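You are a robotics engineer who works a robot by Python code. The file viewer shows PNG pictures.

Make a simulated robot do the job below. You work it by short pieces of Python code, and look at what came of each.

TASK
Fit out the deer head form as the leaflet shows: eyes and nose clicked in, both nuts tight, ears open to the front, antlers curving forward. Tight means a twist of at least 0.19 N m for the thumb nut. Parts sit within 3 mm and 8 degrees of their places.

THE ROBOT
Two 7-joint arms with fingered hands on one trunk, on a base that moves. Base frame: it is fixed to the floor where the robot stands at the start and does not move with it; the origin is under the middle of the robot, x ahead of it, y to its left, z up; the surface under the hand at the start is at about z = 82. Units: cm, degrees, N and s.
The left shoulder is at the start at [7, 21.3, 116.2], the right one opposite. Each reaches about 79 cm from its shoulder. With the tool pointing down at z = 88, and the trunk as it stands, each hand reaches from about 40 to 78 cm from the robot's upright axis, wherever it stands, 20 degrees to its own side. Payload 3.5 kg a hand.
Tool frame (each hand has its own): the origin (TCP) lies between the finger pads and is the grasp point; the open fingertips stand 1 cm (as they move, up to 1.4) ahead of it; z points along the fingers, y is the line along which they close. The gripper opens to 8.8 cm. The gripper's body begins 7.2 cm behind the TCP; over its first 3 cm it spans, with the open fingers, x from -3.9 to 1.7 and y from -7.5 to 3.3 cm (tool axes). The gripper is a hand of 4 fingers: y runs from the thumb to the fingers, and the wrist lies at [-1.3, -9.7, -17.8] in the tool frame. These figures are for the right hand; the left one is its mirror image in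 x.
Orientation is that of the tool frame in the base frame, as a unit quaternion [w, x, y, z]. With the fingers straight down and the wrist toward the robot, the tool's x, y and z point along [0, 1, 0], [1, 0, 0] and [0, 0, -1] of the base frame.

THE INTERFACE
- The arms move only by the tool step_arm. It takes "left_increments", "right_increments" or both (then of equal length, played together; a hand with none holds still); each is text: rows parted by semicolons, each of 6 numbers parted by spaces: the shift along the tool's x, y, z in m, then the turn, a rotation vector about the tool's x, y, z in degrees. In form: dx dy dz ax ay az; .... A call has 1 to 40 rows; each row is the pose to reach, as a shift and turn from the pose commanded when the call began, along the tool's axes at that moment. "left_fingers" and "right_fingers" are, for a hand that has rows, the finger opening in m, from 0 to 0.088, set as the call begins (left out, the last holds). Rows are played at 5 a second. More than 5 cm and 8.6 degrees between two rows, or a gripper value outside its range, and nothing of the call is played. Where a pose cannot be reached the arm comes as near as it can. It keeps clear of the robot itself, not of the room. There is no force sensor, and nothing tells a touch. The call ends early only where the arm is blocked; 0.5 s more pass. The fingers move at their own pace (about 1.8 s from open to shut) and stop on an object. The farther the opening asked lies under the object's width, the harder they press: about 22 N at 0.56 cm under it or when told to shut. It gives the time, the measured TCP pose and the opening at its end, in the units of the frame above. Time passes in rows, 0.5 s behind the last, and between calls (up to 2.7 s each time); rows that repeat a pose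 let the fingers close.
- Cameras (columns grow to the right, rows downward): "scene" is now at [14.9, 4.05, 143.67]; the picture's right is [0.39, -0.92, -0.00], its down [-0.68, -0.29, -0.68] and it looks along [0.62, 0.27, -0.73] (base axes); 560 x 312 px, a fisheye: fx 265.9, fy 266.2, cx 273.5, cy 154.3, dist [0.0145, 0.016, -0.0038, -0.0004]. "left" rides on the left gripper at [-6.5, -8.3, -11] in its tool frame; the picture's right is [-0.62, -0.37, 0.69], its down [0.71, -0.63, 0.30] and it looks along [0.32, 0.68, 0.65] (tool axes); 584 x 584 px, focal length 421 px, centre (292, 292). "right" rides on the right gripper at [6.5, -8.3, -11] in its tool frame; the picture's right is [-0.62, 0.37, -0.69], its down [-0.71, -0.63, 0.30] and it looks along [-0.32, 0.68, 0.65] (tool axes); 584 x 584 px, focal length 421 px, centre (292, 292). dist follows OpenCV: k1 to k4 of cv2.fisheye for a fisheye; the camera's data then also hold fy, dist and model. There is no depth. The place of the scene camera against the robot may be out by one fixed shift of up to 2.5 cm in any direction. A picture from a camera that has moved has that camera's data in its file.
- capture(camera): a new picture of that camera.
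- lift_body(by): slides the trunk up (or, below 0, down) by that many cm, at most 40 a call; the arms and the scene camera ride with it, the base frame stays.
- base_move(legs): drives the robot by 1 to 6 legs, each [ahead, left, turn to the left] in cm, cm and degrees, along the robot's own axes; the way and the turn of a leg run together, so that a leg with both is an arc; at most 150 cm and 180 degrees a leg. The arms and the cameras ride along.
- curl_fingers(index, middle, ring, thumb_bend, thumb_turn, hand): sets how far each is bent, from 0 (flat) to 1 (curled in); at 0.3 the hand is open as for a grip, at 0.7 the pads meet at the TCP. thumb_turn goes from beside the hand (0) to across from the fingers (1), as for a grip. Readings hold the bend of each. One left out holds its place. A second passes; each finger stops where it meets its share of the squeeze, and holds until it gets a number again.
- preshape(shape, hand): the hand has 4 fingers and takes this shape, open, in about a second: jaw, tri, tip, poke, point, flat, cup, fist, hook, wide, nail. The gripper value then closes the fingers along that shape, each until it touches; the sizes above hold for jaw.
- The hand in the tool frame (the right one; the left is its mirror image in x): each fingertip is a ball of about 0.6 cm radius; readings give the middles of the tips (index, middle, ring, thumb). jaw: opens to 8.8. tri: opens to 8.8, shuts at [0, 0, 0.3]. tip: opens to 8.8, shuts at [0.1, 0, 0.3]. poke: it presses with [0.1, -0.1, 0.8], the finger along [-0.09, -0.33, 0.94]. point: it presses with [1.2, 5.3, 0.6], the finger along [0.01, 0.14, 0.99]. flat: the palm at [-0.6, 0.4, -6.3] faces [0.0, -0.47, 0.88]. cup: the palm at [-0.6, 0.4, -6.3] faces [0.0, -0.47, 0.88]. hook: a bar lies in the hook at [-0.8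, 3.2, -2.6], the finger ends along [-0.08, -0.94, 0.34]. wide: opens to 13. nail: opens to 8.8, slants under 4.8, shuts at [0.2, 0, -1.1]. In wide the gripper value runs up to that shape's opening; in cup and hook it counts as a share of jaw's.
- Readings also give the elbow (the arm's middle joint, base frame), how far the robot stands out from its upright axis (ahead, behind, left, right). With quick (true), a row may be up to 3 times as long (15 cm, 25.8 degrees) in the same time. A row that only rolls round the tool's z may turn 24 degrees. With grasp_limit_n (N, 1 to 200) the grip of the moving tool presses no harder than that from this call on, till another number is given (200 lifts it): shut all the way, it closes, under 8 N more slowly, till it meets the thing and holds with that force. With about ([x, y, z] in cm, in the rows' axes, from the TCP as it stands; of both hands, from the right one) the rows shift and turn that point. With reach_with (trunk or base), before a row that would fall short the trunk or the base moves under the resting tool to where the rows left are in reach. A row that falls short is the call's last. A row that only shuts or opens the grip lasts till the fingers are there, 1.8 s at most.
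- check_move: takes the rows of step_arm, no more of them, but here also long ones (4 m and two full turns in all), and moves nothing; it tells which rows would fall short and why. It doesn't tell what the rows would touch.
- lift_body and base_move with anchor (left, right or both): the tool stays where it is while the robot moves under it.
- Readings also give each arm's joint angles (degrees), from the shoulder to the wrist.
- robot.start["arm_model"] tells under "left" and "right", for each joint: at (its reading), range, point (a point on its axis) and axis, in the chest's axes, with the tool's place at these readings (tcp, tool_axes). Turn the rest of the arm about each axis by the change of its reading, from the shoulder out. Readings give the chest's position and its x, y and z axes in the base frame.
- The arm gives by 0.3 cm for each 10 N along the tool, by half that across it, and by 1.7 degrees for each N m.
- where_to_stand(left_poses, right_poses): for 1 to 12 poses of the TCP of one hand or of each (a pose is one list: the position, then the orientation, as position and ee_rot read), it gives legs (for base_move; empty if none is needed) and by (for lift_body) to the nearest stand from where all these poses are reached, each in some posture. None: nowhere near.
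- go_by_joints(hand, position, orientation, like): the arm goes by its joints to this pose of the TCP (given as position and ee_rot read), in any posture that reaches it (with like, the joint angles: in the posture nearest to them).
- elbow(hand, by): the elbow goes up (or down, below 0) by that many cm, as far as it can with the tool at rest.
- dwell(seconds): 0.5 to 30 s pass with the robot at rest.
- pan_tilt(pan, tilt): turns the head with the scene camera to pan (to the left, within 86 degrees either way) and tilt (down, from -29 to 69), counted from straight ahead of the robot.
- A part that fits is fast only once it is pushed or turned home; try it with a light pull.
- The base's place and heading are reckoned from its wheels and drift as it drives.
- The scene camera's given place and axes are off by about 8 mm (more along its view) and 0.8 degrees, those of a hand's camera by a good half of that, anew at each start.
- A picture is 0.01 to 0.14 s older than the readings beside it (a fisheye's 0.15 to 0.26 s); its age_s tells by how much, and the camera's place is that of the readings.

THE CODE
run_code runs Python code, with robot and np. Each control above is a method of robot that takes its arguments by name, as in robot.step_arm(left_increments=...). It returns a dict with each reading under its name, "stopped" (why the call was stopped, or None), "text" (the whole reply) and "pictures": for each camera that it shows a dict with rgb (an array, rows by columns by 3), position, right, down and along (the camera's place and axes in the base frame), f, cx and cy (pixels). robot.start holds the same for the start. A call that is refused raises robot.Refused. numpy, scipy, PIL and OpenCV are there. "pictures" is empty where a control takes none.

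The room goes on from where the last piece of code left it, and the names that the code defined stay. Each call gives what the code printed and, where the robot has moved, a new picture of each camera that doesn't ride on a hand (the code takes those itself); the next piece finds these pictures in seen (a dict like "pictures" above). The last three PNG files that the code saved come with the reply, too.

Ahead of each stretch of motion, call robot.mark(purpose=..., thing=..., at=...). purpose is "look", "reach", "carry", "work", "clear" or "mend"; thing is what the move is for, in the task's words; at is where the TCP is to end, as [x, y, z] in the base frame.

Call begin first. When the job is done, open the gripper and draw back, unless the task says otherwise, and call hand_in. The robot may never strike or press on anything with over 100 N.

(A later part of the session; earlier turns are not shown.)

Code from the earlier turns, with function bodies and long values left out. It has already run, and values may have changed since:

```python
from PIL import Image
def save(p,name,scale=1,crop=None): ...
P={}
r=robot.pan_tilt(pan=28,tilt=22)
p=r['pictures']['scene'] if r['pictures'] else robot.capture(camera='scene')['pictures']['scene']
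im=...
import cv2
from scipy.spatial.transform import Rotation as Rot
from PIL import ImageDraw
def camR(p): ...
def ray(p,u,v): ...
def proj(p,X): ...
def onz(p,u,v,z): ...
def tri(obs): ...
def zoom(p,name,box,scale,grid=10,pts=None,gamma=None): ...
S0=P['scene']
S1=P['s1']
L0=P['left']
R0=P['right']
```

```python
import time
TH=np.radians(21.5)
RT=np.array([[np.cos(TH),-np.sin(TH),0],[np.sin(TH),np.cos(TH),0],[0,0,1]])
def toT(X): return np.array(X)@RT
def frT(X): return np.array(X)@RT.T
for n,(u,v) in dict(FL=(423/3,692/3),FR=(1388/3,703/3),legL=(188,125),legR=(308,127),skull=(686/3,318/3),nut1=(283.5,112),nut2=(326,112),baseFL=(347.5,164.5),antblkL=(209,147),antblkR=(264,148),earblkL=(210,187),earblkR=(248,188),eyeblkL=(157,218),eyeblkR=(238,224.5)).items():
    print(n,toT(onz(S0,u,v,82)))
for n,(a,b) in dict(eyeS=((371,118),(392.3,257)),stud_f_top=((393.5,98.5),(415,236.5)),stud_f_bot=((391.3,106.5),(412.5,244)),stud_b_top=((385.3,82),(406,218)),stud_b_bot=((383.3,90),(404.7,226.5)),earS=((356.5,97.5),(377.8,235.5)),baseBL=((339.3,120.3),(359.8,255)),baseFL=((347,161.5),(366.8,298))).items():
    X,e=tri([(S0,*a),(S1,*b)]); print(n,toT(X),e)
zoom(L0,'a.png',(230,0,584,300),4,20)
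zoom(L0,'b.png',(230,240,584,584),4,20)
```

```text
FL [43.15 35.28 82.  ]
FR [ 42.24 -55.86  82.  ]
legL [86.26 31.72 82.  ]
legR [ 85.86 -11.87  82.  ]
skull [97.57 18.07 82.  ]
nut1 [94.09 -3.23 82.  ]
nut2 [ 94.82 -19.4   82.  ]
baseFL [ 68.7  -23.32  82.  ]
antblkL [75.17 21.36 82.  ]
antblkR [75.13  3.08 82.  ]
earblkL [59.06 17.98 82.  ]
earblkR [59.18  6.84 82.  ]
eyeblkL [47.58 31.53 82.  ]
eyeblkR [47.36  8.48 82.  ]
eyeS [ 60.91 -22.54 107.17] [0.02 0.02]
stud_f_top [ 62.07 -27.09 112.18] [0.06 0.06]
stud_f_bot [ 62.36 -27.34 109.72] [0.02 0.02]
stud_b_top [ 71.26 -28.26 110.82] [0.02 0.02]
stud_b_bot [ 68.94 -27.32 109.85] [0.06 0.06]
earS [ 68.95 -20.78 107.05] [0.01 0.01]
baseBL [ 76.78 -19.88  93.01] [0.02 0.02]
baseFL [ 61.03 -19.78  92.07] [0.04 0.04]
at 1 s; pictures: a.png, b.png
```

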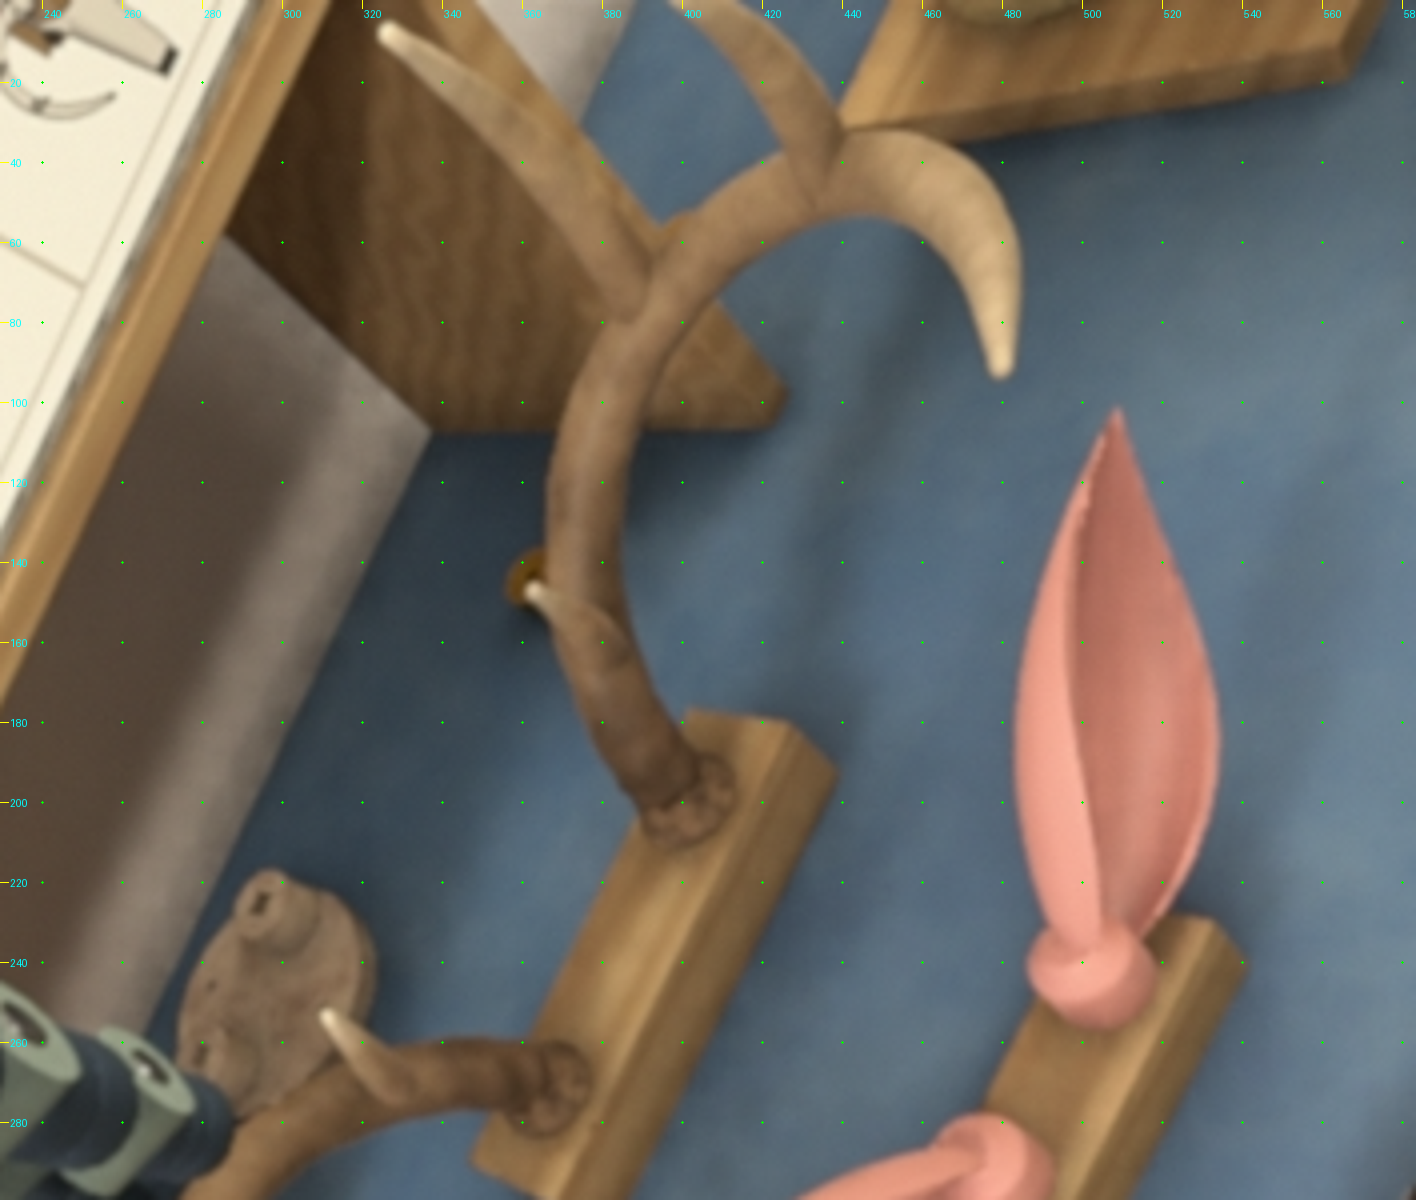

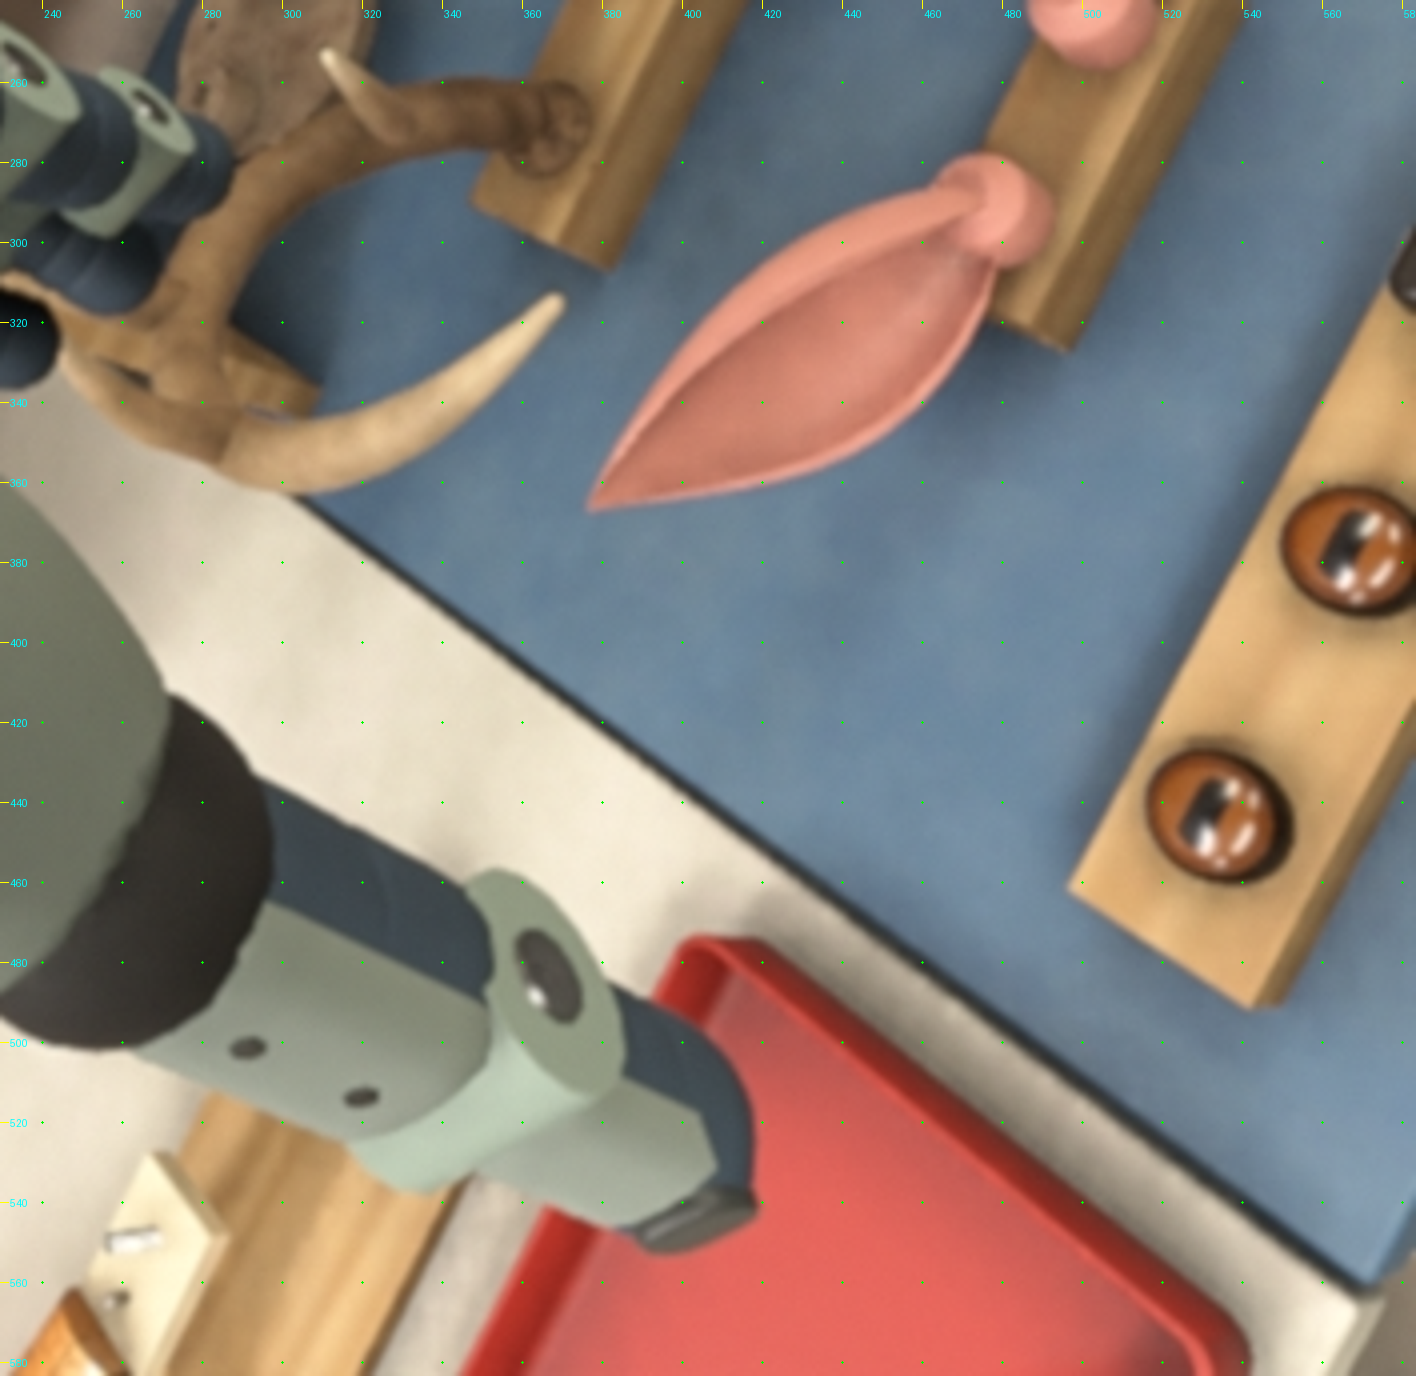

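```python
r=robot.capture(camera='scene'); S1b=r['pictures']['scene']
print({k:v for k,v in S1b.items() if k!='rgb'})
g0=cv2.cvtColor(S1['rgb'].astype('uint8'),cv2.COLOR_RGB2GRAY).astype('float32');g1=cv2.cvtColor(S1b['rgb'].astype('uint8'),cv2.COLOR_RGB2GRAY).astype('float32')
print(cv2.phaseCorrelate(g0[150:,150:450],g1[150:,150:450]))
pairs=dict(eye1=((168,206.7),(534.5,443.5)),eye2=((193,208.7),(567.5,377)),eyeblkBL=((158.5,200),(496,461)),
 earLtip=((171,146),(376,367)),earRtip=((284.5,149),(508.5,101)),earLknob=((216,171),(479,291)),earRknob=((238,172),(502,242)),
 antRtip=((263.5,129.3),(479.5,93)),antLtip=((176,128.7),(369,314)),antRbrow=((256,104.5),(362.5,147)),antLbrow=((207.3,104.5),(311,253)),antRg2=((285.7,65.5),(325.5,7.5)),
 antRbase=((253.5,133),(402,199)),antLbase=((218.5,132.5),(367,271)),pedR=((237,97.5),(294.5,225)),holeB=((228.5,97.5),(282,245.5)),
 baseBL=((339.3,120.3),(439,31)),baseFL=((347,161.5),(563,11)),legR=((306,127),(423,107)),earblkFLb=((210,187),(497,327)),antblkFLb=((209,147),(382,307)),antblkFRb=((264,148),(439,192)),earblkFRb=((248.5,188),(541,240)),FL=((141,230.7),(571,562)))
for n,(a,b) in pairs.items():
    X,e=tri([(S0,*a),(L0,*b)]); print(n,toT(X),e)
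zoom(S1b,'a.png',(170,170,370,312),7)
zoom(R0,'b.png',(0,0,200,200),5,20)
```

```text
{'position': array([ 16.46,   5.88, 148.77]), 'right': array([ 0.47, -0.88, -0.  ]), 'down': array([-0.33, -0.18, -0.93]), 'along': array([ 0.82,  0.43, -0.38]), 'f': 265.9, 'cx': 273.5, 'cy': 154.3, 'fy': 266.2, 'dist': array([ 0.01,  0.02, -0.  , -0.  ]), 'model': 'fisheye', 'age_s': 0.225}
((-0.014342806946302744, -0.014301870356177915), 0.9927363617822467)
eye1 [48.71 26.   87.67] [0.61 0.61]
eye2 [49.06 19.38 87.02] [0.6 0.6]
eyeblkBL [50.69 29.32 87.54] [0.71 0.71]
earLtip [61.05 26.21 96.9 ] [0.14 0.14]
earRtip [63.16 -3.23 94.33] [0.15 0.15]
earLknob [59.31 14.88 89.36] [0.15 0.15]
earRknob [60.05  9.07 88.34] [0.18 0.18]
antRtip [ 59.96   1.87 103.48] [0.17 0.17]
antLtip [ 58.25  21.74 105.25] [0.02 0.02]
antRbrow [75.54  4.98 98.74] [0.27 0.27]
antLbrow [74.22 18.67 99.77] [0.28 0.28]
antRg2 [ 76.24  -3.1  110.67] [0.45 0.45]
antRbase [76.24  6.3  87.42] [0.06 0.06]
antLbase [75.16 17.16 88.46] [0.08 0.08]
pedR [96.83 14.32 86.31] [0.19 0.19]
holeB [100.3   18.36  84.04] [0.08 0.08]
baseBL [ 89.24 -23.59  82.79] [0.04 0.04]
baseFL [ 69.91 -23.34  82.6 ] [0.38 0.38]
legR [ 86.44 -11.23  81.33] [0.11 0.11]
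earblkFLb [58.2  17.25 83.8 ] [0.4 0.4]
antblkFLb [73.51 20.62 83.9 ] [0.15 0.15]
antblkFRb [74.27  2.94 83.13] [0.18 0.18]
earblkFRb [58.71  6.41 83.17] [0.33 0.33]
FL [43.19 33.96 83.17] [0.84 0.84]
at 1 s; pictures: a.png, b.png
```

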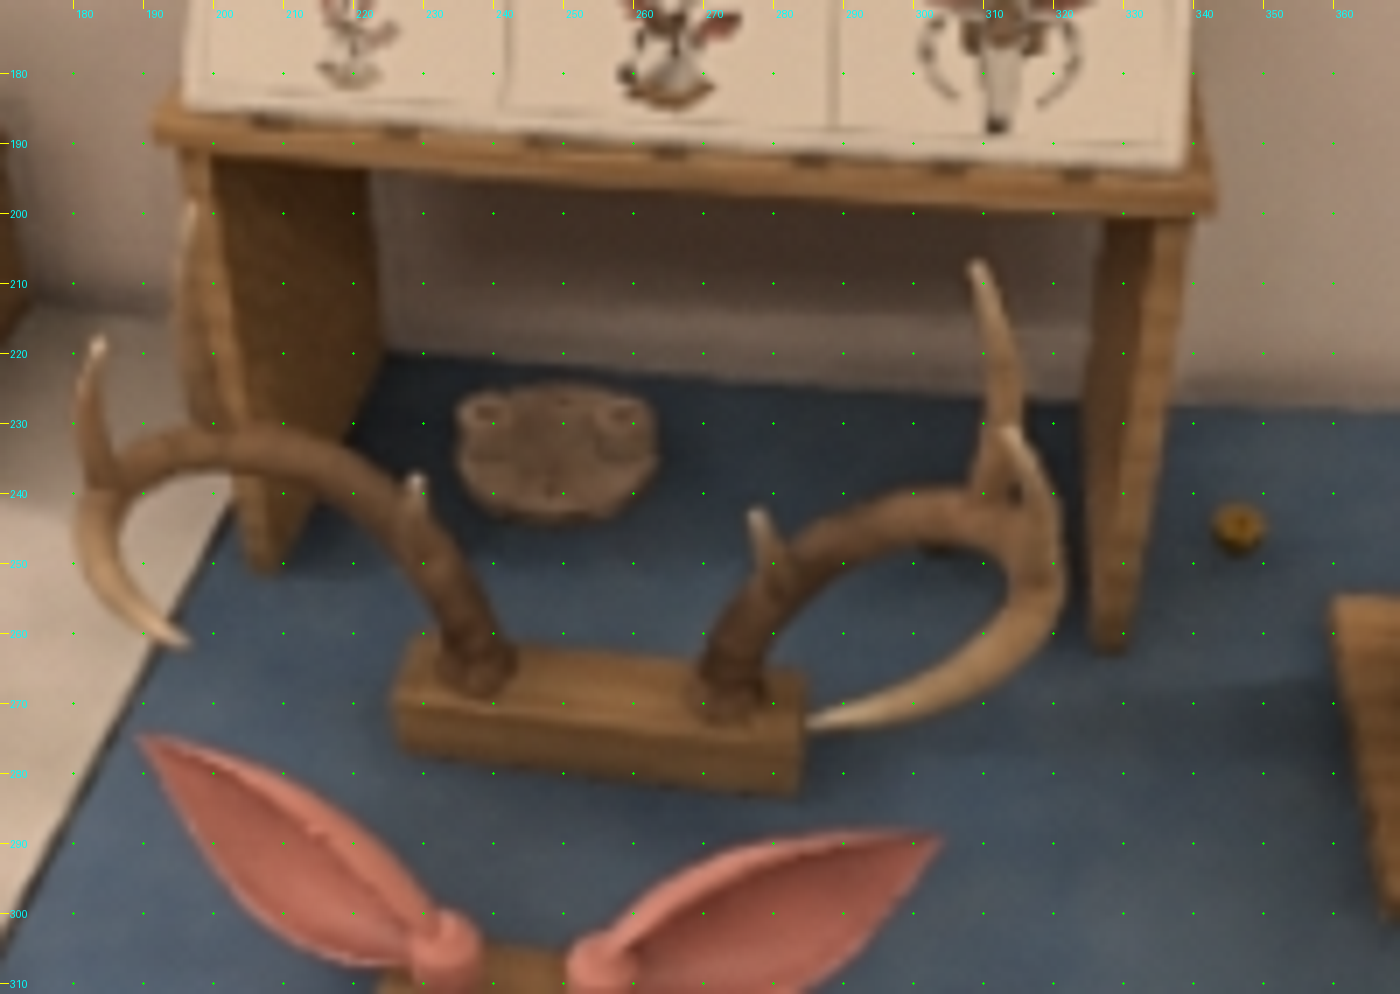

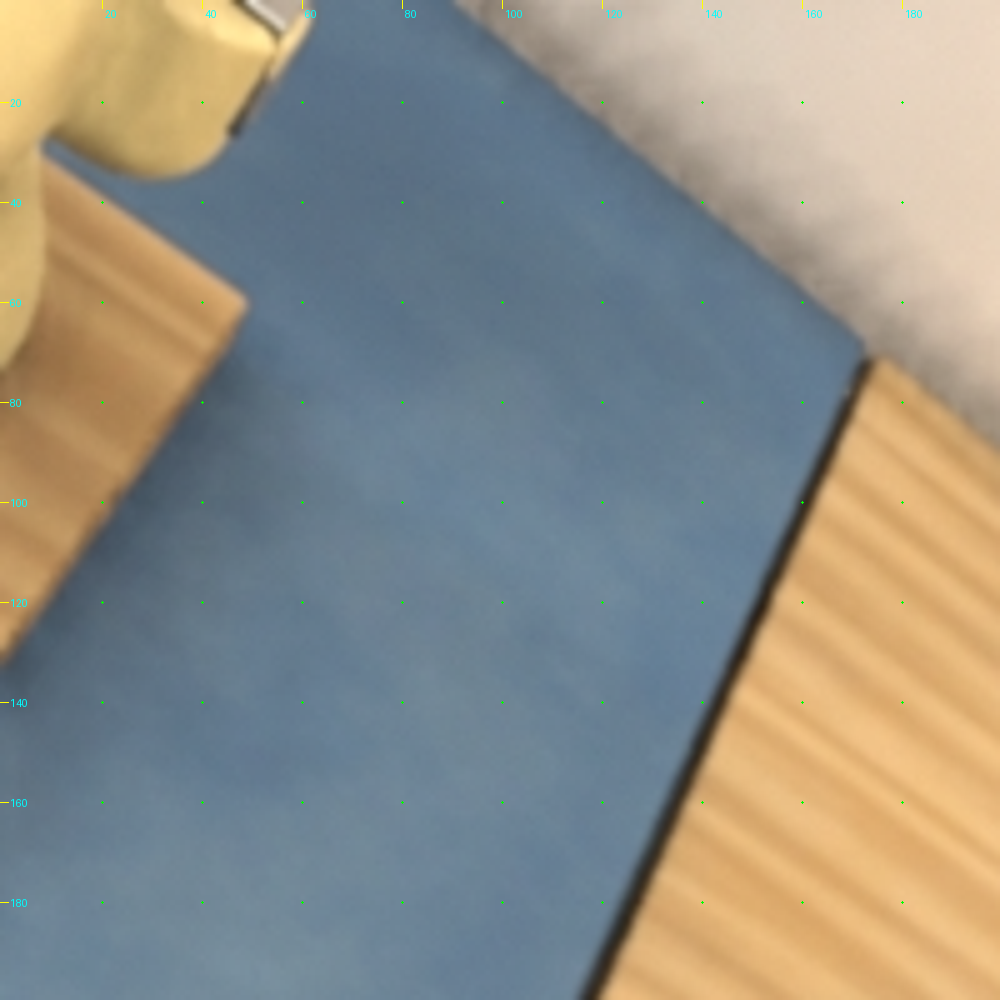

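```python
from scipy.optimize import least_squares
AM=robot.start['arm_model']
def q2R(q): return Rot.from_quat([q[1],q[2],q[3],q[0]]).as_matrix()
def R2q(R):
    q=Rot.from_matrix(R).as_quat(); return [float(q[3]),float(q[0]),float(q[1]),float(q[2])]
def rv(v): return Rot.from_rotvec(np.radians(np.array(v,float))).as_matrix()
def rod(ax,t):
    K=np.array([[0,-ax[2],ax[1]],[ax[2],0,-ax[0]],[-ax[1],ax[0],0]]); return np.eye(3)+np.sin(t)*K+(1-np.cos(t))*K@K
_AM={h:dict(at=np.array(AM[h]['at']),pt=np.array(AM[h]['point']),ax=np.array([np.array(a)/np.linalg.norm(a) for a in AM[h]['axis']]),tcp=np.array(AM[h]['tcp']),R=Rot.from_matrix(np.array(AM[h]['tool_axes']).T).as_matrix(),rng=np.array(AM[h]['range'])) for h in('left','right')}
def fk(h,q,full=False):
    m=_AM[h];R=np.eye(3);t=np.zeros(3);pts=[];axs=[]
    for i in range(7):
        pts.append(R@m['pt'][i]+t);axs.append(R@m['ax'][i])
        Ri=rod(m['ax'][i],np.radians(q[i]-m['at'][i])); t=R@(m['pt'][i]-Ri@m['pt'][i])+t; R=R@Ri
    p=R@m['tcp']+t; Rt=R@m['R']
    return (p,Rt,np.array(pts),np.array(axs)) if full else (p,Rt)
def ik(h,p,R,q0,it=60,margin=3,qn=None):
    q=np.array(q0,float);lo=_AM[h]['rng'][:,0]+margin;hi=_AM[h]['rng'][:,1]-margin
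    for _ in range(it):
        pp,RR,pts,axs=fk(h,q,True)
        e=np.r_[p-pp,15*Rot.from_matrix(R@RR.T).as_rotvec()]
        if np.linalg.norm(e)<0.01: break
        J=np.r_[np.cross(axs,pp-pts).T,15*axs.T]
        act=np.ones(7)
        for k in range(3):
            Ja=J*act; dq=np.degrees(Ja.T@np.linalg.solve(Ja@Ja.T+1.0*np.eye(6),e))
            bad=((q<=lo+1e-6)&(dq<0))|((q>=hi-1e-6)&(dq>0))
            if not bad.any(): break
            act[bad]=0
        dq*=min(1,20/max(np.abs(dq).max(),1e-9)); q=np.clip(q+dq,lo,hi)
    pp,RR=fk(h,q); return q,np.linalg.norm(p-pp)+15*np.linalg.norm(Rot.from_matrix(R@RR.T).as_rotvec())
for h in('left','right'):
    m=_AM[h];print(h,'segments',np.linalg.norm(np.diff(m['pt'],axis=0),axis=1))
    print(' pts in tool',(m['pt']-m['tcp'])@m['R']); print(' axes in tool',m['ax']@m['R'])
    print(fk(h,np.zeros(7),True))
def onplane(p,u,v,n,c):
    o,d=ray(p,u,v);n=np.array(n,float); return o+d*((c-n@o)/(n@d))
for n,(u,v) in dict(nose=(401,173),sfb=(391.3,106.5),sft=(393.5,98.5),sbb=(383.3,90),sbt=(385.3,82)).items(): print(n,toT(onplane(S0,u,v,RT[:,1],-31.5)))
print('shelf',toT(onplane(S0,244,60.5,RT[:,0],85)),toT(onplane(S0,166,61.5,RT[:,0],85)),toT(onplane(S0,320,61,RT[:,0],85)))
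print('base BR',toT(onz(R0,49,60,83.5)),'wall',toT(onz(R0,173,71,82)),toT(onz(R0,90,0,82)),toT(onz(L0,337,107,82)))
```

```text
left segments [ 6.75  8.85 20.86 22.36  7.24  5.49]
 pts in tool [[-25.45 -28.19   4.06]
 [-18.7  -28.19   4.06]
 [-20.29 -26.4   -4.46]
 [-21.26 -21.33 -24.67]
 [  0.1  -16.34 -20.36]
 [  1.26  -9.68 -17.78]
 [  1.26  -6.38 -13.4 ]]
 axes in tool [[-1.    0.    0.  ]
 [-0.   -0.98 -0.21]
 [ 0.18 -0.2   0.96]
 [ 0.27 -0.93 -0.25]
 [ 0.25  0.31 -0.92]
 [-0.96  0.23 -0.18]
 [-0.   -0.6  -0.8 ]]
(array([  3.94,  20.03, -78.92]), array([[-0. ,  0.8, -0.6],
       [ 1. ,  0. , -0. ],
       [-0. , -0.6, -0.8]]), array([[  6.72,  14.55,   0.03],
       [  6.72,  21.3 ,   0.03],
       [  6.75,  21.3 ,  -8.82],
       [  3.9 ,  21.29, -29.49],
       [  6.84,  21.29, -51.65],
       [  6.86,  21.29, -58.89],
       [  6.87,  21.29, -64.37]]), array([[ 0., -1.,  0.],
       [ 1., -0.,  0.],
       [-0.,  0.,  1.],
       [-0.,  1., -0.],
       [ 1.,  0.,  0.],
       [ 0., -1.,  0.],
       [-0.,  0.,  1.]]))
right segments [ 6.75  8.85 20.86 22.35  7.23  5.5 ]
 pts in tool [[ 20.24 -52.68   4.54]
 [ 13.49 -52.68   4.54]
 [ 11.56 -49.04  -3.3 ]
 [  6.38 -38.05 -20.26]
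 [ -0.25 -16.75 -19.  ]
 [ -1.26  -9.69 -17.79]
 [ -1.26  -6.38 -13.39]]
 axes in tool [[-1.    0.   -0.  ]
 [ 0.    0.91  0.42]
 [-0.22  0.41 -0.88]
 [ 0.95  0.3  -0.09]
 [ 0.14 -0.15  0.98]
 [-0.98 -0.16  0.12]
 [-0.    0.6   0.8 ]]
(array([  3.96, -20.02, -78.92]), array([[-0. ,  0.8, -0.6],
       [ 1. ,  0. , -0. ],
       [-0. , -0.6, -0.8]]), array([[  6.72, -14.53,   0.03],
       [  6.72, -21.28,   0.03],
       [  6.75, -21.27,  -8.82],
       [  3.91, -21.28, -29.49],
       [  6.86, -21.27, -51.64],
       [  6.88, -21.28, -58.87],
       [  6.89, -21.28, -64.37]]), array([[ 0., -1.,  0.],
       [-1.,  0., -0.],
       [ 0., -0., -1.],
       [-0.,  1., -0.],
       [-1., -0., -0.],
       [ 0., -1.,  0.],
       [ 0., -0., -1.]]))
nose [ 53.33 -31.5   96.85]
sfb [ 70.04 -31.5  104.17]
sft [ 70.3  -31.5  106.61]
sbb [ 77.83 -31.5  104.23]
sbt [ 78.03 -31.5  106.84]
shelf [ 85.     8.78 108.1 ] [ 85.    32.92 108.96] [ 85.   -13.18 108.39]
base BR [ 87.39 -39.97  83.5 ] wall [104.41 -54.11  82.  ] [104.72 -39.48  82.  ] [106.6  -10.82  82.  ]
at 1 s; pictures: none, as the robot has not moved
```

```python
def unit(v): v=np.array(v,float); return v/np.linalg.norm(v)
def Rzy(z,y):
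    z=unit(z);y=np.array(y,float);y=unit(y-z*(y@z));return np.array([np.cross(y,z),y,z]).T
def Rdown(yaw,pitch=0):
    # table frame: fingers down, tool y at yaw from +a; pitch>0 tips the fingers forward (toward tool y)
    c,s=np.cos(np.radians(yaw)),np.sin(np.radians(yaw)); return Rzy([0,0,-1],[c,s,0])@rv([-pitch,0,0])
def poseB(pT,RTt): return [float(x) for x in frT(pT)]+R2q(RT@RTt)
def standik(h,st,p,R,seeds=None):
    a,b,hd,z=st; Rc=rv([0,0,hd]); pc=Rc.T@(np.array(p,float)-[a,b,z]); Rr=Rc.T@R
    out=[]
    for q0 in (seeds or [[20,20,0,80,0,0,0],[60,60,-60,90,0,0,0],[150,12,-13,73,-8,-43,-11],[0,40,40,100,0,40,90],[0,40,-40,100,0,40,-90],[90,80,-90,90,0,0,0]]):
        q,e=ik(h,pc,Rr,q0,margin=5)
        if e<0.05: out.append(q)
    return out
nL=unit([-0.45,0.89,0]);nR=unit([-0.45,-0.89,0])
eL=np.array([68.7,-26,101]);eR=np.array([68.7,-37,101])
def Rins(n,phi): return Rzy(-n,[0,0,1])@rv([0,0,-phi])
K={'L pick':('left',[48.7,26,87],Rdown(0)),'R pick':('right',[49,19.4,87],Rdown(0)),'R pick45':('right',[49,19.4,87],Rdown(45)),
 'L ins0':('left',eL+nL,Rins(nL,0)),'L ins45':('left',eL+nL,Rins(nL,45)),'L ins90':('left',eL+nL,Rins(nL,90)),
 'R ins0':('right',eR+nR,Rins(nR,0)),'R ins-45':('right',eR+nR,Rins(nR,-45)),'R ins-90':('right',eR+nR,Rins(nR,-90)),'R ins45':('right',eR+nR,Rins(nR,45)),
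 'R nosepick':('right',[49,12.5,87],Rdown(0)),'R nose':('right',[49,-31.5,96.5],Rzy([1,0,0.1],[0,0,1])),'L nose':('left',[49,-31.5,96.5],Rzy([1,0,0.1],[0,0,1]))}
print(Rdown(0,30)); print(Rins(nL,90))
for st in [(14,-8,0,116),(14,-18,0,116),(18,-12,-15,116),(18,-20,0,116)]:
    print(st)
    for k,(h,p,R) in K.items():
        s=standik(h,st,p,R); print('  ',k,len(s),np.round(s[0]) if s else '')
r=robot.where_to_stand(left_poses=[poseB(*K[k][1:]) for k in['L pick','L ins0']],right_poses=[poseB(*K[k][1:]) for k in['R pick','R ins0','R nose']])
print(r['text'])
```

```text
[[ 0.    0.87  0.5 ]
 [ 1.    0.    0.  ]
 [ 0.    0.5  -0.87]]
[[ 0.    0.89  0.45]
 [ 0.    0.45 -0.89]
 [-1.    0.    0.  ]]
(14, -8, 0, 116)
   L pick 5 [112.   4. -56. 139. -79.  34. -54.]
   R pick 0 
   R pick45 0 
   L ins0 1 [ 63.  -6.  55.  41. -78.  -3. -83.]
   L ins45 2 [ 67.  -2.  57.  68. -74.  28. -67.]
   L ins90 4 [ 92.  -3.  47.  92. -42.  68.   2.]
   R ins0 1 [ 37.  36. 142.  41. -64. -86. -54.]
   R ins-45 3 [ 64.  61.  62.  74. -79. -17. -30.]
   R ins-90 5 [115.  54.  -3.  99. -72.  10.   6.]
   R ins45 0 
   R nosepick 0 
   R nose 1 [ 152.  142.  -38.  120.  -66.  -44. -156.]
   L nose 0 
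(14, -18, 0, 116)
   L pick 5 [126.  26. -56. 123. -61.  18. -55.]
   R pick 0 
   R pick45 0 
   L ins0 1 [ 65.  14.  60.  62. -79. -12. -89.]
   L ins45 2 [ 68.  17.  58.  86. -77.  20. -71.]
   L ins90 5 [ 98.   7.  31. 104. -67.  64. -10.]
   R ins0 1 [ 46.  42.  98.  58. -79. -51. -63.]
   R ins-45 3 [ 72.  54.  50.  89. -79.  -5. -47.]
   R ins-90 5 [110.  43.   4. 110. -75.  25.  -5.]
   R ins45 5 [  68.   39.  105.   40.   63. -105.  144.]
   R nosepick 0 
   R nose 0 
   L nose 1 [-10. -18. 113.  79. -57. -56. 167.]
(18, -12, -15, 116)
   L pick 0 
   R pick 0 
   R pick45 0 
   L ins0 1 [  61.   30.   65.   89.  -78.   -9. -114.]
   L ins45 2 [ 49.  28.  79. 103. -77.  13. -99.]
   L ins90 5 [ 46.  25.  88. 117. -78.  45. -81.]
   R ins0 1 [ 47.  22. 116.  39. -74. -76. -52.]
   R ins-45 2 [ 75.  41.  47.  77. -79.  -9. -35.]
   R ins-90 4 [107.  34.   9. 102. -71.  17.   4.]
   R ins45 1 [  56.   20.  124.   30.  -34. -110. -117.]
   R nosepick 0 
   R nose 1 [  -1.   39.  104.  118.  -74.  -39. -163.]
   L nose 0 
(18, -20, 0, 116)
   L pick 5 [119.  29. -65. 123. -75.  17. -62.]
   R pick 0 
   R pick45 0 
   L ins0 1 [ 65.  22.  59.  79. -79. -13. -99.]
   L ins45 2 [ 62.  24.  62.  98. -77.  14. -83.]
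   L ins90 4 [ 80.  20.  49. 114. -79.  53. -46.]
   R ins0 1 [ 50.  50.  85.  76. -79. -43. -76.]
   R ins-45 3 [ 70.  57.  51. 101. -79.  -6. -58.]
   R ins-90 5 [108.  47.   5. 121. -79.  24. -19.]
   R ins45 5 [ 51.  43. 136.  57.  79. -84. 137.]
   R nosepick 0 
   R nose 0 
   L nose 2 [-32. -18. 135.  93.   3. -64. 130.]
legs: None
by: None
at 1 s; pictures: scene
```

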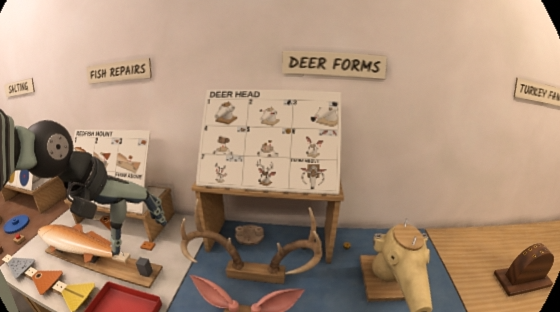

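```python
QC={'left':np.array([110,30,-30,100,0,0,0.]),'right':np.array([110,30,-30,100,0,0,0.])}
def comfy(h,st,p,R,q0=None,n=25):
    # best posture along the self-motion: far from the limits
    a,b,hd,z=st; Rc=rv([0,0,hd]); pc=Rc.T@(np.array(p,float)-[a,b,z]); Rr=Rc.T@R
    rng=_AM[h]['rng'];best=None
    seeds=[[155,12,-13,73,-8,-43,-11],[90,30,0,100,0,0,0],[40,40,60,100,-40,0,0],[90,80,-70,90,0,0,0],[20,10,0,90,0,0,0]] if q0 is None else [q0]
    for s in seeds:
        q,e=ik(h,pc,Rr,s,margin=1)
        if e>0.05: continue
        for _ in range(n):
            pp,RR,pts,axs=fk(h,q,True);J=np.r_[np.cross(axs,pp-pts).T,15*axs.T];N=np.linalg.svd(J)[2][-1]
            d=np.minimum(q-rng[:,0],rng[:,1]-q); g=np.where(q-rng[:,0]<rng[:,1]-q,1,-1)/(d+5)**3
            s_=N@g/np.abs(g).max()
            if abs(s_)<0.02: break
            q2,e=ik(h,pc,Rr,q+N*np.clip(s_*15,-8,8),margin=1)
            if e>0.05: break
            q=q2
        m=np.minimum(q-rng[:,0],rng[:,1]-q).min()
        if best is None or m>best[0]: best=(m,q,fk(h,q,True)[2][3])
    return best
t0=time.time()
for st in [(5,10,20,116),(5,20,10,116),(5,30,0,116),(0,5,35,116),(5,0,45,116),(0,20,20,116),(0,30,0,116)]:
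    print(st)
    for h,p,ys in [('right',[49,19.4,87],[-60,-30,0,90,120]),('left',[48.7,26,87],[30,60,90,-60])]:
        s=''
        for y in ys:
            b=comfy(h,st,p,Rdown(y)); s+=f' | {y}: '+(f'{b[0]:.0f} {np.round(b[1]).astype(int)}' if b else '-')
        print('  ',h,s)
print(time.time()-t0)
```

```text
(5, 10, 20, 116)
   right  | -60: 3 [112 -20  44  84  79 -25  80] | -30: 8 [116 -15  47 102  72  -4  68] | 0: 17 [118  -6  46 115  64  18  46] | 90: 33 [109  35  49 111  20  -2 -86] | 120: 45 [ 111   26   41   99   13  -29 -107]
   left  | 30: 16 [113  -7  53 105  65  19  31] | 60: 4 [111 -19  53  89  77   1  54] | 90: - | -60: 45 [105  23  54  99  21 -11 -89]
(5, 20, 10, 116)
   right  | -60: 7 [116 -16  45  98  74 -16  81] | -30: 12 [119 -11  46 113  68   5  66] | 0: 20 [119   1  44 124  59  27  37] | 90: 33 [112  36  44 111  17 -11 -95] | 120: 45 [ 114   24   34   99    8  -36 -114]
   left  | 30: 8 [112 -15  56 102  73  13  46] | 60: - | 90: - | -60: 37 [104  23  57 107  24   3 -78]
(5, 30, 0, 116)
   right  | -60: 11 [118 -12  42 106  69  -8  76] | -30: 18 [121  -5  42 119  63  15  56] | 0: 18 [118  14  43 126  52  34  13] | 90: 38 [ 114   35   38  106   13  -23 -105] | 120: 43 [ 116   20   27   93    1  -47 -120]
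   left  | 30: 2 [109 -21  58  92  80   6  51] | 60: - | 90: - | -60: 35 [102  19  61 109  30  13 -66]
(0, 5, 35, 116)
   right  | -60: 11 [114 -12  29  83  69 -32  82] | -30: 17 [118  -6  33 100  64  -8  68] | 0: 26 [121   3  34 113  57  15  46] | 90: 36 [113  47  42 108  19  -3 -85] | 120: 48 [ 117   34   27   96    3  -31 -102]
   left  | 30: 12 [ 95 -11  72  73  66  26 -11] | 60: - | 90: - | -60: 20 [ 98  -3  53  60  18 -36 -95]
(5, 0, 45, 116)
   right  | -60: 13 [116 -10  30  91  66 -36  94] | -30: 16 [120  -7  33 106  65 -13  81] | 0: 22 [123  -1  33 119  60  10  62] | 90: 24 [114  54  42 120  23   9 -78] | 120: 35 [ 117   47   35  109   16  -18 -102]
   left  | 30: 14 [ 95  -9  73  80  63  28 -18] | 60: - | 90: - | -60: 16 [  98   -7   52   60   18  -41 -101]
(0, 20, 20, 116)
   right  | -60: 15 [119  -8  32 100  65 -18  81] | -30: 21 [122  -2  33 114  61   6  64] | 0: 20 [122  12  34 124  52  28  31] | 90: 36 [116  48  37 108  17 -15 -99] | 120: 48 [ 118   33   23   96    2  -40 -114]
   left  | 30: 3 [ 98 -20  69  73  79  22  16] | 60: - | 90: - | -60: 29 [ 97   6  65  81  30 -10 -87]
(0, 30, 0, 116)
   right  | -60: 11 [115 -12  39  93  69  -9  64] | -30: 21 [118  -2  41 108  61  13  43] | 0: 29 [116  17  44 115  47  29   1] | 90: 51 [ 112   28   35   92    7  -31 -102] | 120: 39 [ 110   16   28   77    0  -56 -119]
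   left  | 30: 3 [106 -20  57  79  78   7  38] | 60: - | 90: - | -60: 40 [101  17  60  97  28   5 -70]
17.068493843078613
at 1 s; pictures: none, as the robot has not moved
```

```python
for st in [(5,0,35,116),(5,0,45,116),(0,0,40,116),(8,-5,45,116),(5,5,35,116),(5,0,45,106),(5,0,45,124)]:
    s=''
    for y in (-60,-45):
        b=comfy('right',st,[49,19.4,87],Rdown(y),q0=[116,-10,30,91,66,-20,80]); s+=f' | {y}: '+(f'{b[0]:.0f} {np.round(b[1]).astype(int)} {b[2].round()}' if b else '-')
    print(st,s)
nose=np.array([50,-31.5,96.5])
for st in [(12,-18,0,116),(12,-25,0,116),(8,-25,5,116),(14,-15,-10,116),(12,-25,0,106)]:
    print(st)
    for k,h,p,R in [('Lpick60','left',[48.7,26,87],Rdown(60)),('Lins60','left',eL+nL,Rins(nL,60)),('Rins-45','right',eR+nR,Rins(nR,-45)),('Rins-60','right',eR+nR,Rins(nR,-60)),
       ('nosepick0','left',[49,12.5,87],Rdown(0)),('nosepick-90','left',[49,12.5,87],Rdown(-90)),('nose0','left',nose,Rins(unit([-1,0,-.1]),0)),('nose-90','left',nose,Rins(unit([-1,0,-.1]),-90))]:
        b=comfy(h,st,p,R,n=12); print('   ',k,(f'{b[0]:.0f} {np.round(b[1]).astype(int)} {b[2].round()}' if b else '-'))
```

```text
(5, 0, 35, 116)  | -60: 3 [110 -20  36  73  78 -36  80] [33. -9.  7.] | -45: 6 [113 -17  39  83  75 -24  76] [ 33. -11.   9.]
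(5, 0, 45, 116)  | -60: 13 [116 -10  30  91  66 -36  94] [ 34. -15.  11.] | -45: 14 [118  -9  32  98  65 -25  88] [ 33. -15.  12.]
(0, 0, 40, 116)  | -60: 9 [111 -14  26  74  70 -38  79] [ 34. -13.   8.] | -45: 12 [114 -11  29  84  67 -25  74] [ 34. -14.   9.]
(8, -5, 45, 116)  | -60: 5 [111 -18  33  76  75 -41  88] [ 33. -11.   8.] | -45: 7 [114 -16  36  85  73 -30  83] [ 33. -12.   9.]
(5, 5, 35, 116)  | -60: 10 [116 -13  36  91  70 -31  91] [ 33. -13.  10.] | -45: 11 [118 -12  38  99  69 -20  85] [ 33. -14.  11.]
(5, 0, 45, 106)  | -60: 12 [133 -11  29  95  67 -47  88] [ 29. -14.  18.] | -45: 14 [135  -9  33 103  65 -36  82] [ 29. -15.  19.]
(5, 0, 45, 124)  | -60: 12 [102 -11  28  81  67 -29  94] [ 35. -14.   4.] | -45: 13 [104 -10  30  89  66 -17  88] [ 35. -15.   4.]
(12, -18, 0, 116)
    Lpick60 16 [140  49   2 128  55  32  29] [21. 43. 13.]
    Lins60 38 [ 45  21  98  93 -46  12 -76] [ 27.  29. -20.]
    Rins-45 33 [ 42  57 102  90 -51 -20 -57] [ 20. -44. -13.]
    Rins-60 36 [ 48  61  93  98 -48  -7 -46] [ 19. -46. -11.]
    nosepick0 5 [119  -2 -46 139 -64  38 -41] [34. 22. 13.]
    nosepick-90 35 [ 134   33  -21  109  -29  -37 -114] [26. 38. 15.]
    nose0 -
    nose-90 27 [ 11   6  99 117 -48  20  78] [ 13.  21. -29.]
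(12, -25, 0, 116)
    Lpick60 24 [122   9 -44 120 -12  24  34] [32. 28. 14.]
    Lins60 38 [ 46  34  97  99 -46  10 -70] [ 26.  35. -18.]
    Rins-45 36 [ 43  50 100  94 -48 -13 -66] [ 22. -42. -15.]
    Rins-60 38 [ 48  53  95 102 -46   0 -56] [ 22. -43. -13.]
    nosepick0 13 [128  18 -45 131 -53  27 -49] [30. 32. 15.]
    nosepick-90 38 [ 132   38  -27   98  -34  -46 -115] [25. 41. 13.]
    nose0 -
    nose-90 15 [ 14  20  95 129 -51  21  82] [ 14.  29. -28.]
(8, -25, 5, 116)
    Lpick60 34 [132  26 -13 110  22  16  24] [28. 35. 16.]
    Lins60 43 [ 53  24  94  84 -41   6 -61] [ 29.  30. -17.]
    Rins-45 34 [ 44  51 102  88 -50 -13 -61] [ 21. -43. -14.]
    Rins-60 36 [ 49  56  95  96 -48   0 -50] [ 21. -44. -12.]
    nosepick0 23 [111  82  54 121  42  24 -66] [13. 50.  1.]
    nosepick-90 45 [ 125   40   -5   87  -19  -53 -115] [27. 40. 11.]
    nose0 -
    nose-90 23 [ 25  18  95 121 -45  24  96] [ 19.  28. -26.]
(14, -15, -10, 116)
    Lpick60 4 [ 96 -13 -69 140 -45  39  47] [36. 17.  2.]
    Lins60 33 [ 35  27 106 103 -51  14 -88] [ 23.  32. -22.]
    Rins-45 39 [ 48  48  99  84 -45 -25 -55] [ 23. -41. -14.]
    Rins-60 42 [ 53  53  93  92 -42 -13 -45] [ 23. -43. -12.]
    nosepick0 -
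    nosepick-90 22 [ 136   31  -41  122  -42  -28 -118] [25. 38. 16.]
    nose0 -
    nose-90 25 [  1   2 103 118 -52  14  67] [  8.  20. -30.]
(12, -25, 0, 106)
    Lpick60 20 [140   3 -51 124 -14  10  27] [27. 25. 21.]
    Lins60 34 [ 71  38  80 110 -50  28 -61] [30. 37. -8.]
    Rins-45 37 [ 61  58  93 107 -44   0 -62] [ 23. -45.  -9.]
    Rins-60 31 [ 82  59  68 113 -49  15 -46] [ 24. -45.  -4.]
    nosepick0 8 [102  99  93 136  72  12 -55] [ 5. 51. -0.]
    nosepick-90 24 [ 146   29  -39  101  -49  -54 -102] [23. 37. 19.]
    nose0 -
    nose-90 2 [ 27   9  92 142 -70  40  62] [ 20.  23. -26.]
at 1 s; pictures: none, as the robot has not moved
```

```python
LOG=[]; PICS={}
ST={}
def upd(r):
    for k,v in r.items():
        if k not in('pictures','text'): ST[k]=v
    LOG.append({k:v for k,v in r.items() if k not in('pictures',)})
    if r.get('stopped'): print('STOPPED:',r['stopped'])
    return r
upd(robot.start)
def cap(c,name=None):
    r=robot.capture(camera=c); p=dict(r['pictures'][c]); p['cam']=c
    for k,v in r.items():
        if k not in('pictures','text','stopped'): ST[k]=v
    p['st']=dict(ST)
    if name: PICS[name]=p
    return p
for n,p in (('S0',S0),('L0',L0),('R0',R0)):
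    p['cam']={'S':'scene','L':'left','R':'right'}[n[0]]; p['st']=dict(ST); PICS[n]=p
robot.mark(purpose="reach",thing="eye",at=[float(x) for x in frT([49,19.4,95])])
upd(robot.pan_tilt(pan=-25,tilt=52))
r=upd(robot.base_move(legs=[[0.5,1.5,20]]))
print(r['text'])
R1=cap('right','R1');S2=cap('scene','S2')
print(robot.capture(camera='right').keys())
zoom(R1,'a.png',(0,0,584,584),2,0)
zoom(R1,'b.png',(0,100,320,420),4,20)
```

```text
time: 4.9
left_position: [20.23, 51.29, 120.23]
left_ee_rot: [-0.001, 0.576, 0.818, -0.001]
left_opening: 8.74
left_shape: jaw
left_bend: [0.3, 0.3, 0.3, 0.3, 0.97]
left_fingertips: [[-0.46, 4.91, 0.17], [0.79, 5.02, 0.28], [2.34, 4.97, 0.04], [-0.04, -4.99, 0.09]]
left_joint angles: [168.1, -10.3, -74.2, 115.5, -64.5, -33.0, -17.0]
left_elbow: [6.94, 24.06, 144.87]
right_position: [68.45, -10.92, 120.58]
right_ee_rot: [-0.001, 0.576, 0.818, -0.001]
right_opening: 8.78
right_shape: jaw
right_bend: [0.3, 0.3, 0.3, 0.3, 0.97]
right_fingertips: [[0.51, 4.91, 0.22], [-0.92, 5.04, 0.27], [-2.29, 5.07, 0.02], [-0.07, -4.99, 0.09]]
right_joint angles: [155.1, 12.7, -13.5, 73.3, -8.4, -43.9, -11.6]
right_elbow: [29.97, -17.95, 140.73]
trunk travel left (down, up): [-72.5, 11.5]
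robot x, y, heading: [0.11, 1.79, 19.8]
stands out: [66.4, 26.5, 45.7, 40.2]
chest position: [0.45, 1.87, 116.25]
chest axes: [[0.9418, 0.3363, -0.0024], [-0.3363, 0.9418, -0.0002], [0.0022, 0.001, 1.0]]
head pan, tilt: [-25.0, 51.9]
dict_keys(['stopped', 'text', 'taken', 'pictures'])
at 5 s; pictures: scene, a.png, b.png
```

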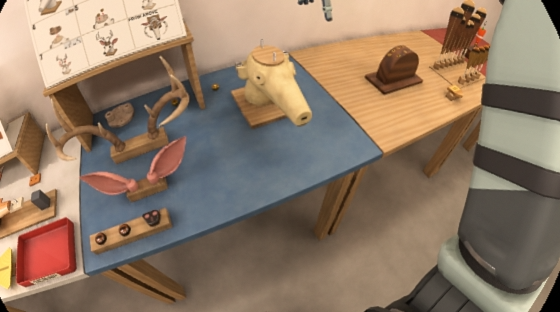

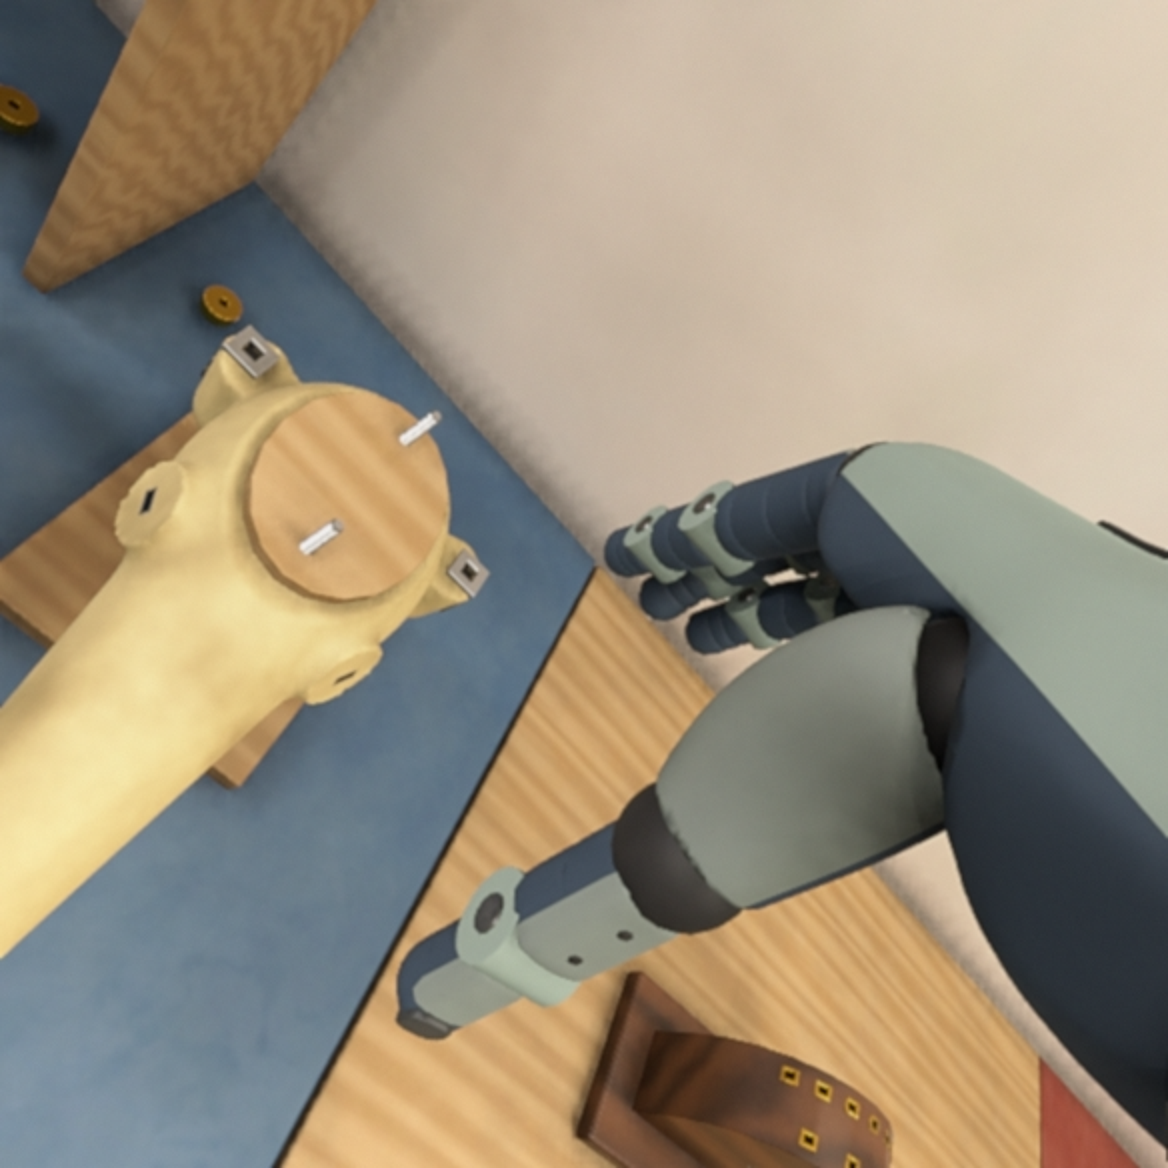

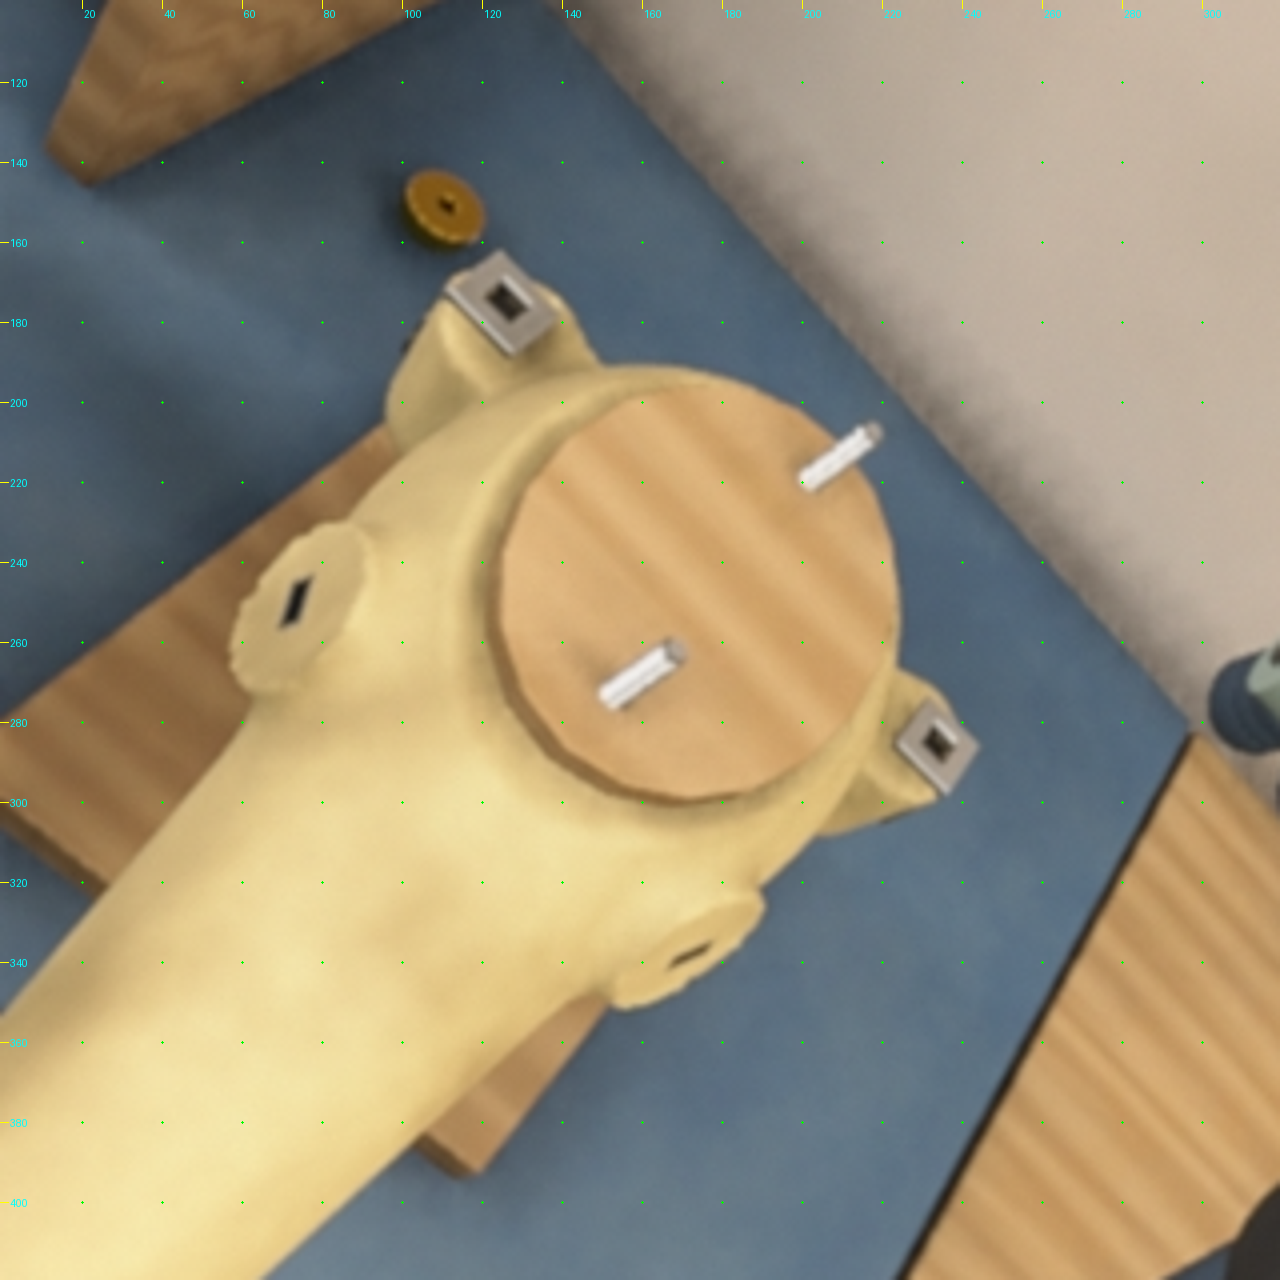

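```python
def sheet(items,name,cols=3):
    ims=[zoom(p,None,(u-r,v-r,u+r,v+r),sc,g,pts) for p,u,v,r,sc,g,pts in items]
    w=max(i.width for i in ims);h=max(i.height for i in ims);rows=(len(ims)+cols-1)//cols
    S=Image.new('RGB',(w*min(cols,len(ims)),h*rows))
    for k,i in enumerate(ims): S.paste(i,((k%cols)*w,(k//cols)*h))
    S.save(name)
sheet([(R1,75,250,25,10,5,None),(R1,171,337,25,10,5,None),(R1,125,175,25,10,5,None),(R1,234,286,25,10,5,None),(R1,160,268,25,10,5,None),(R1,210,214,25,10,5,None)],'a.png')
zoom(S2,'b.png',(205,30,325,135),10)
zoom(S2,'c.png',(40,50,220,260),6)
```

```text
at 5 s; pictures: a.png, b.png, c.png
```

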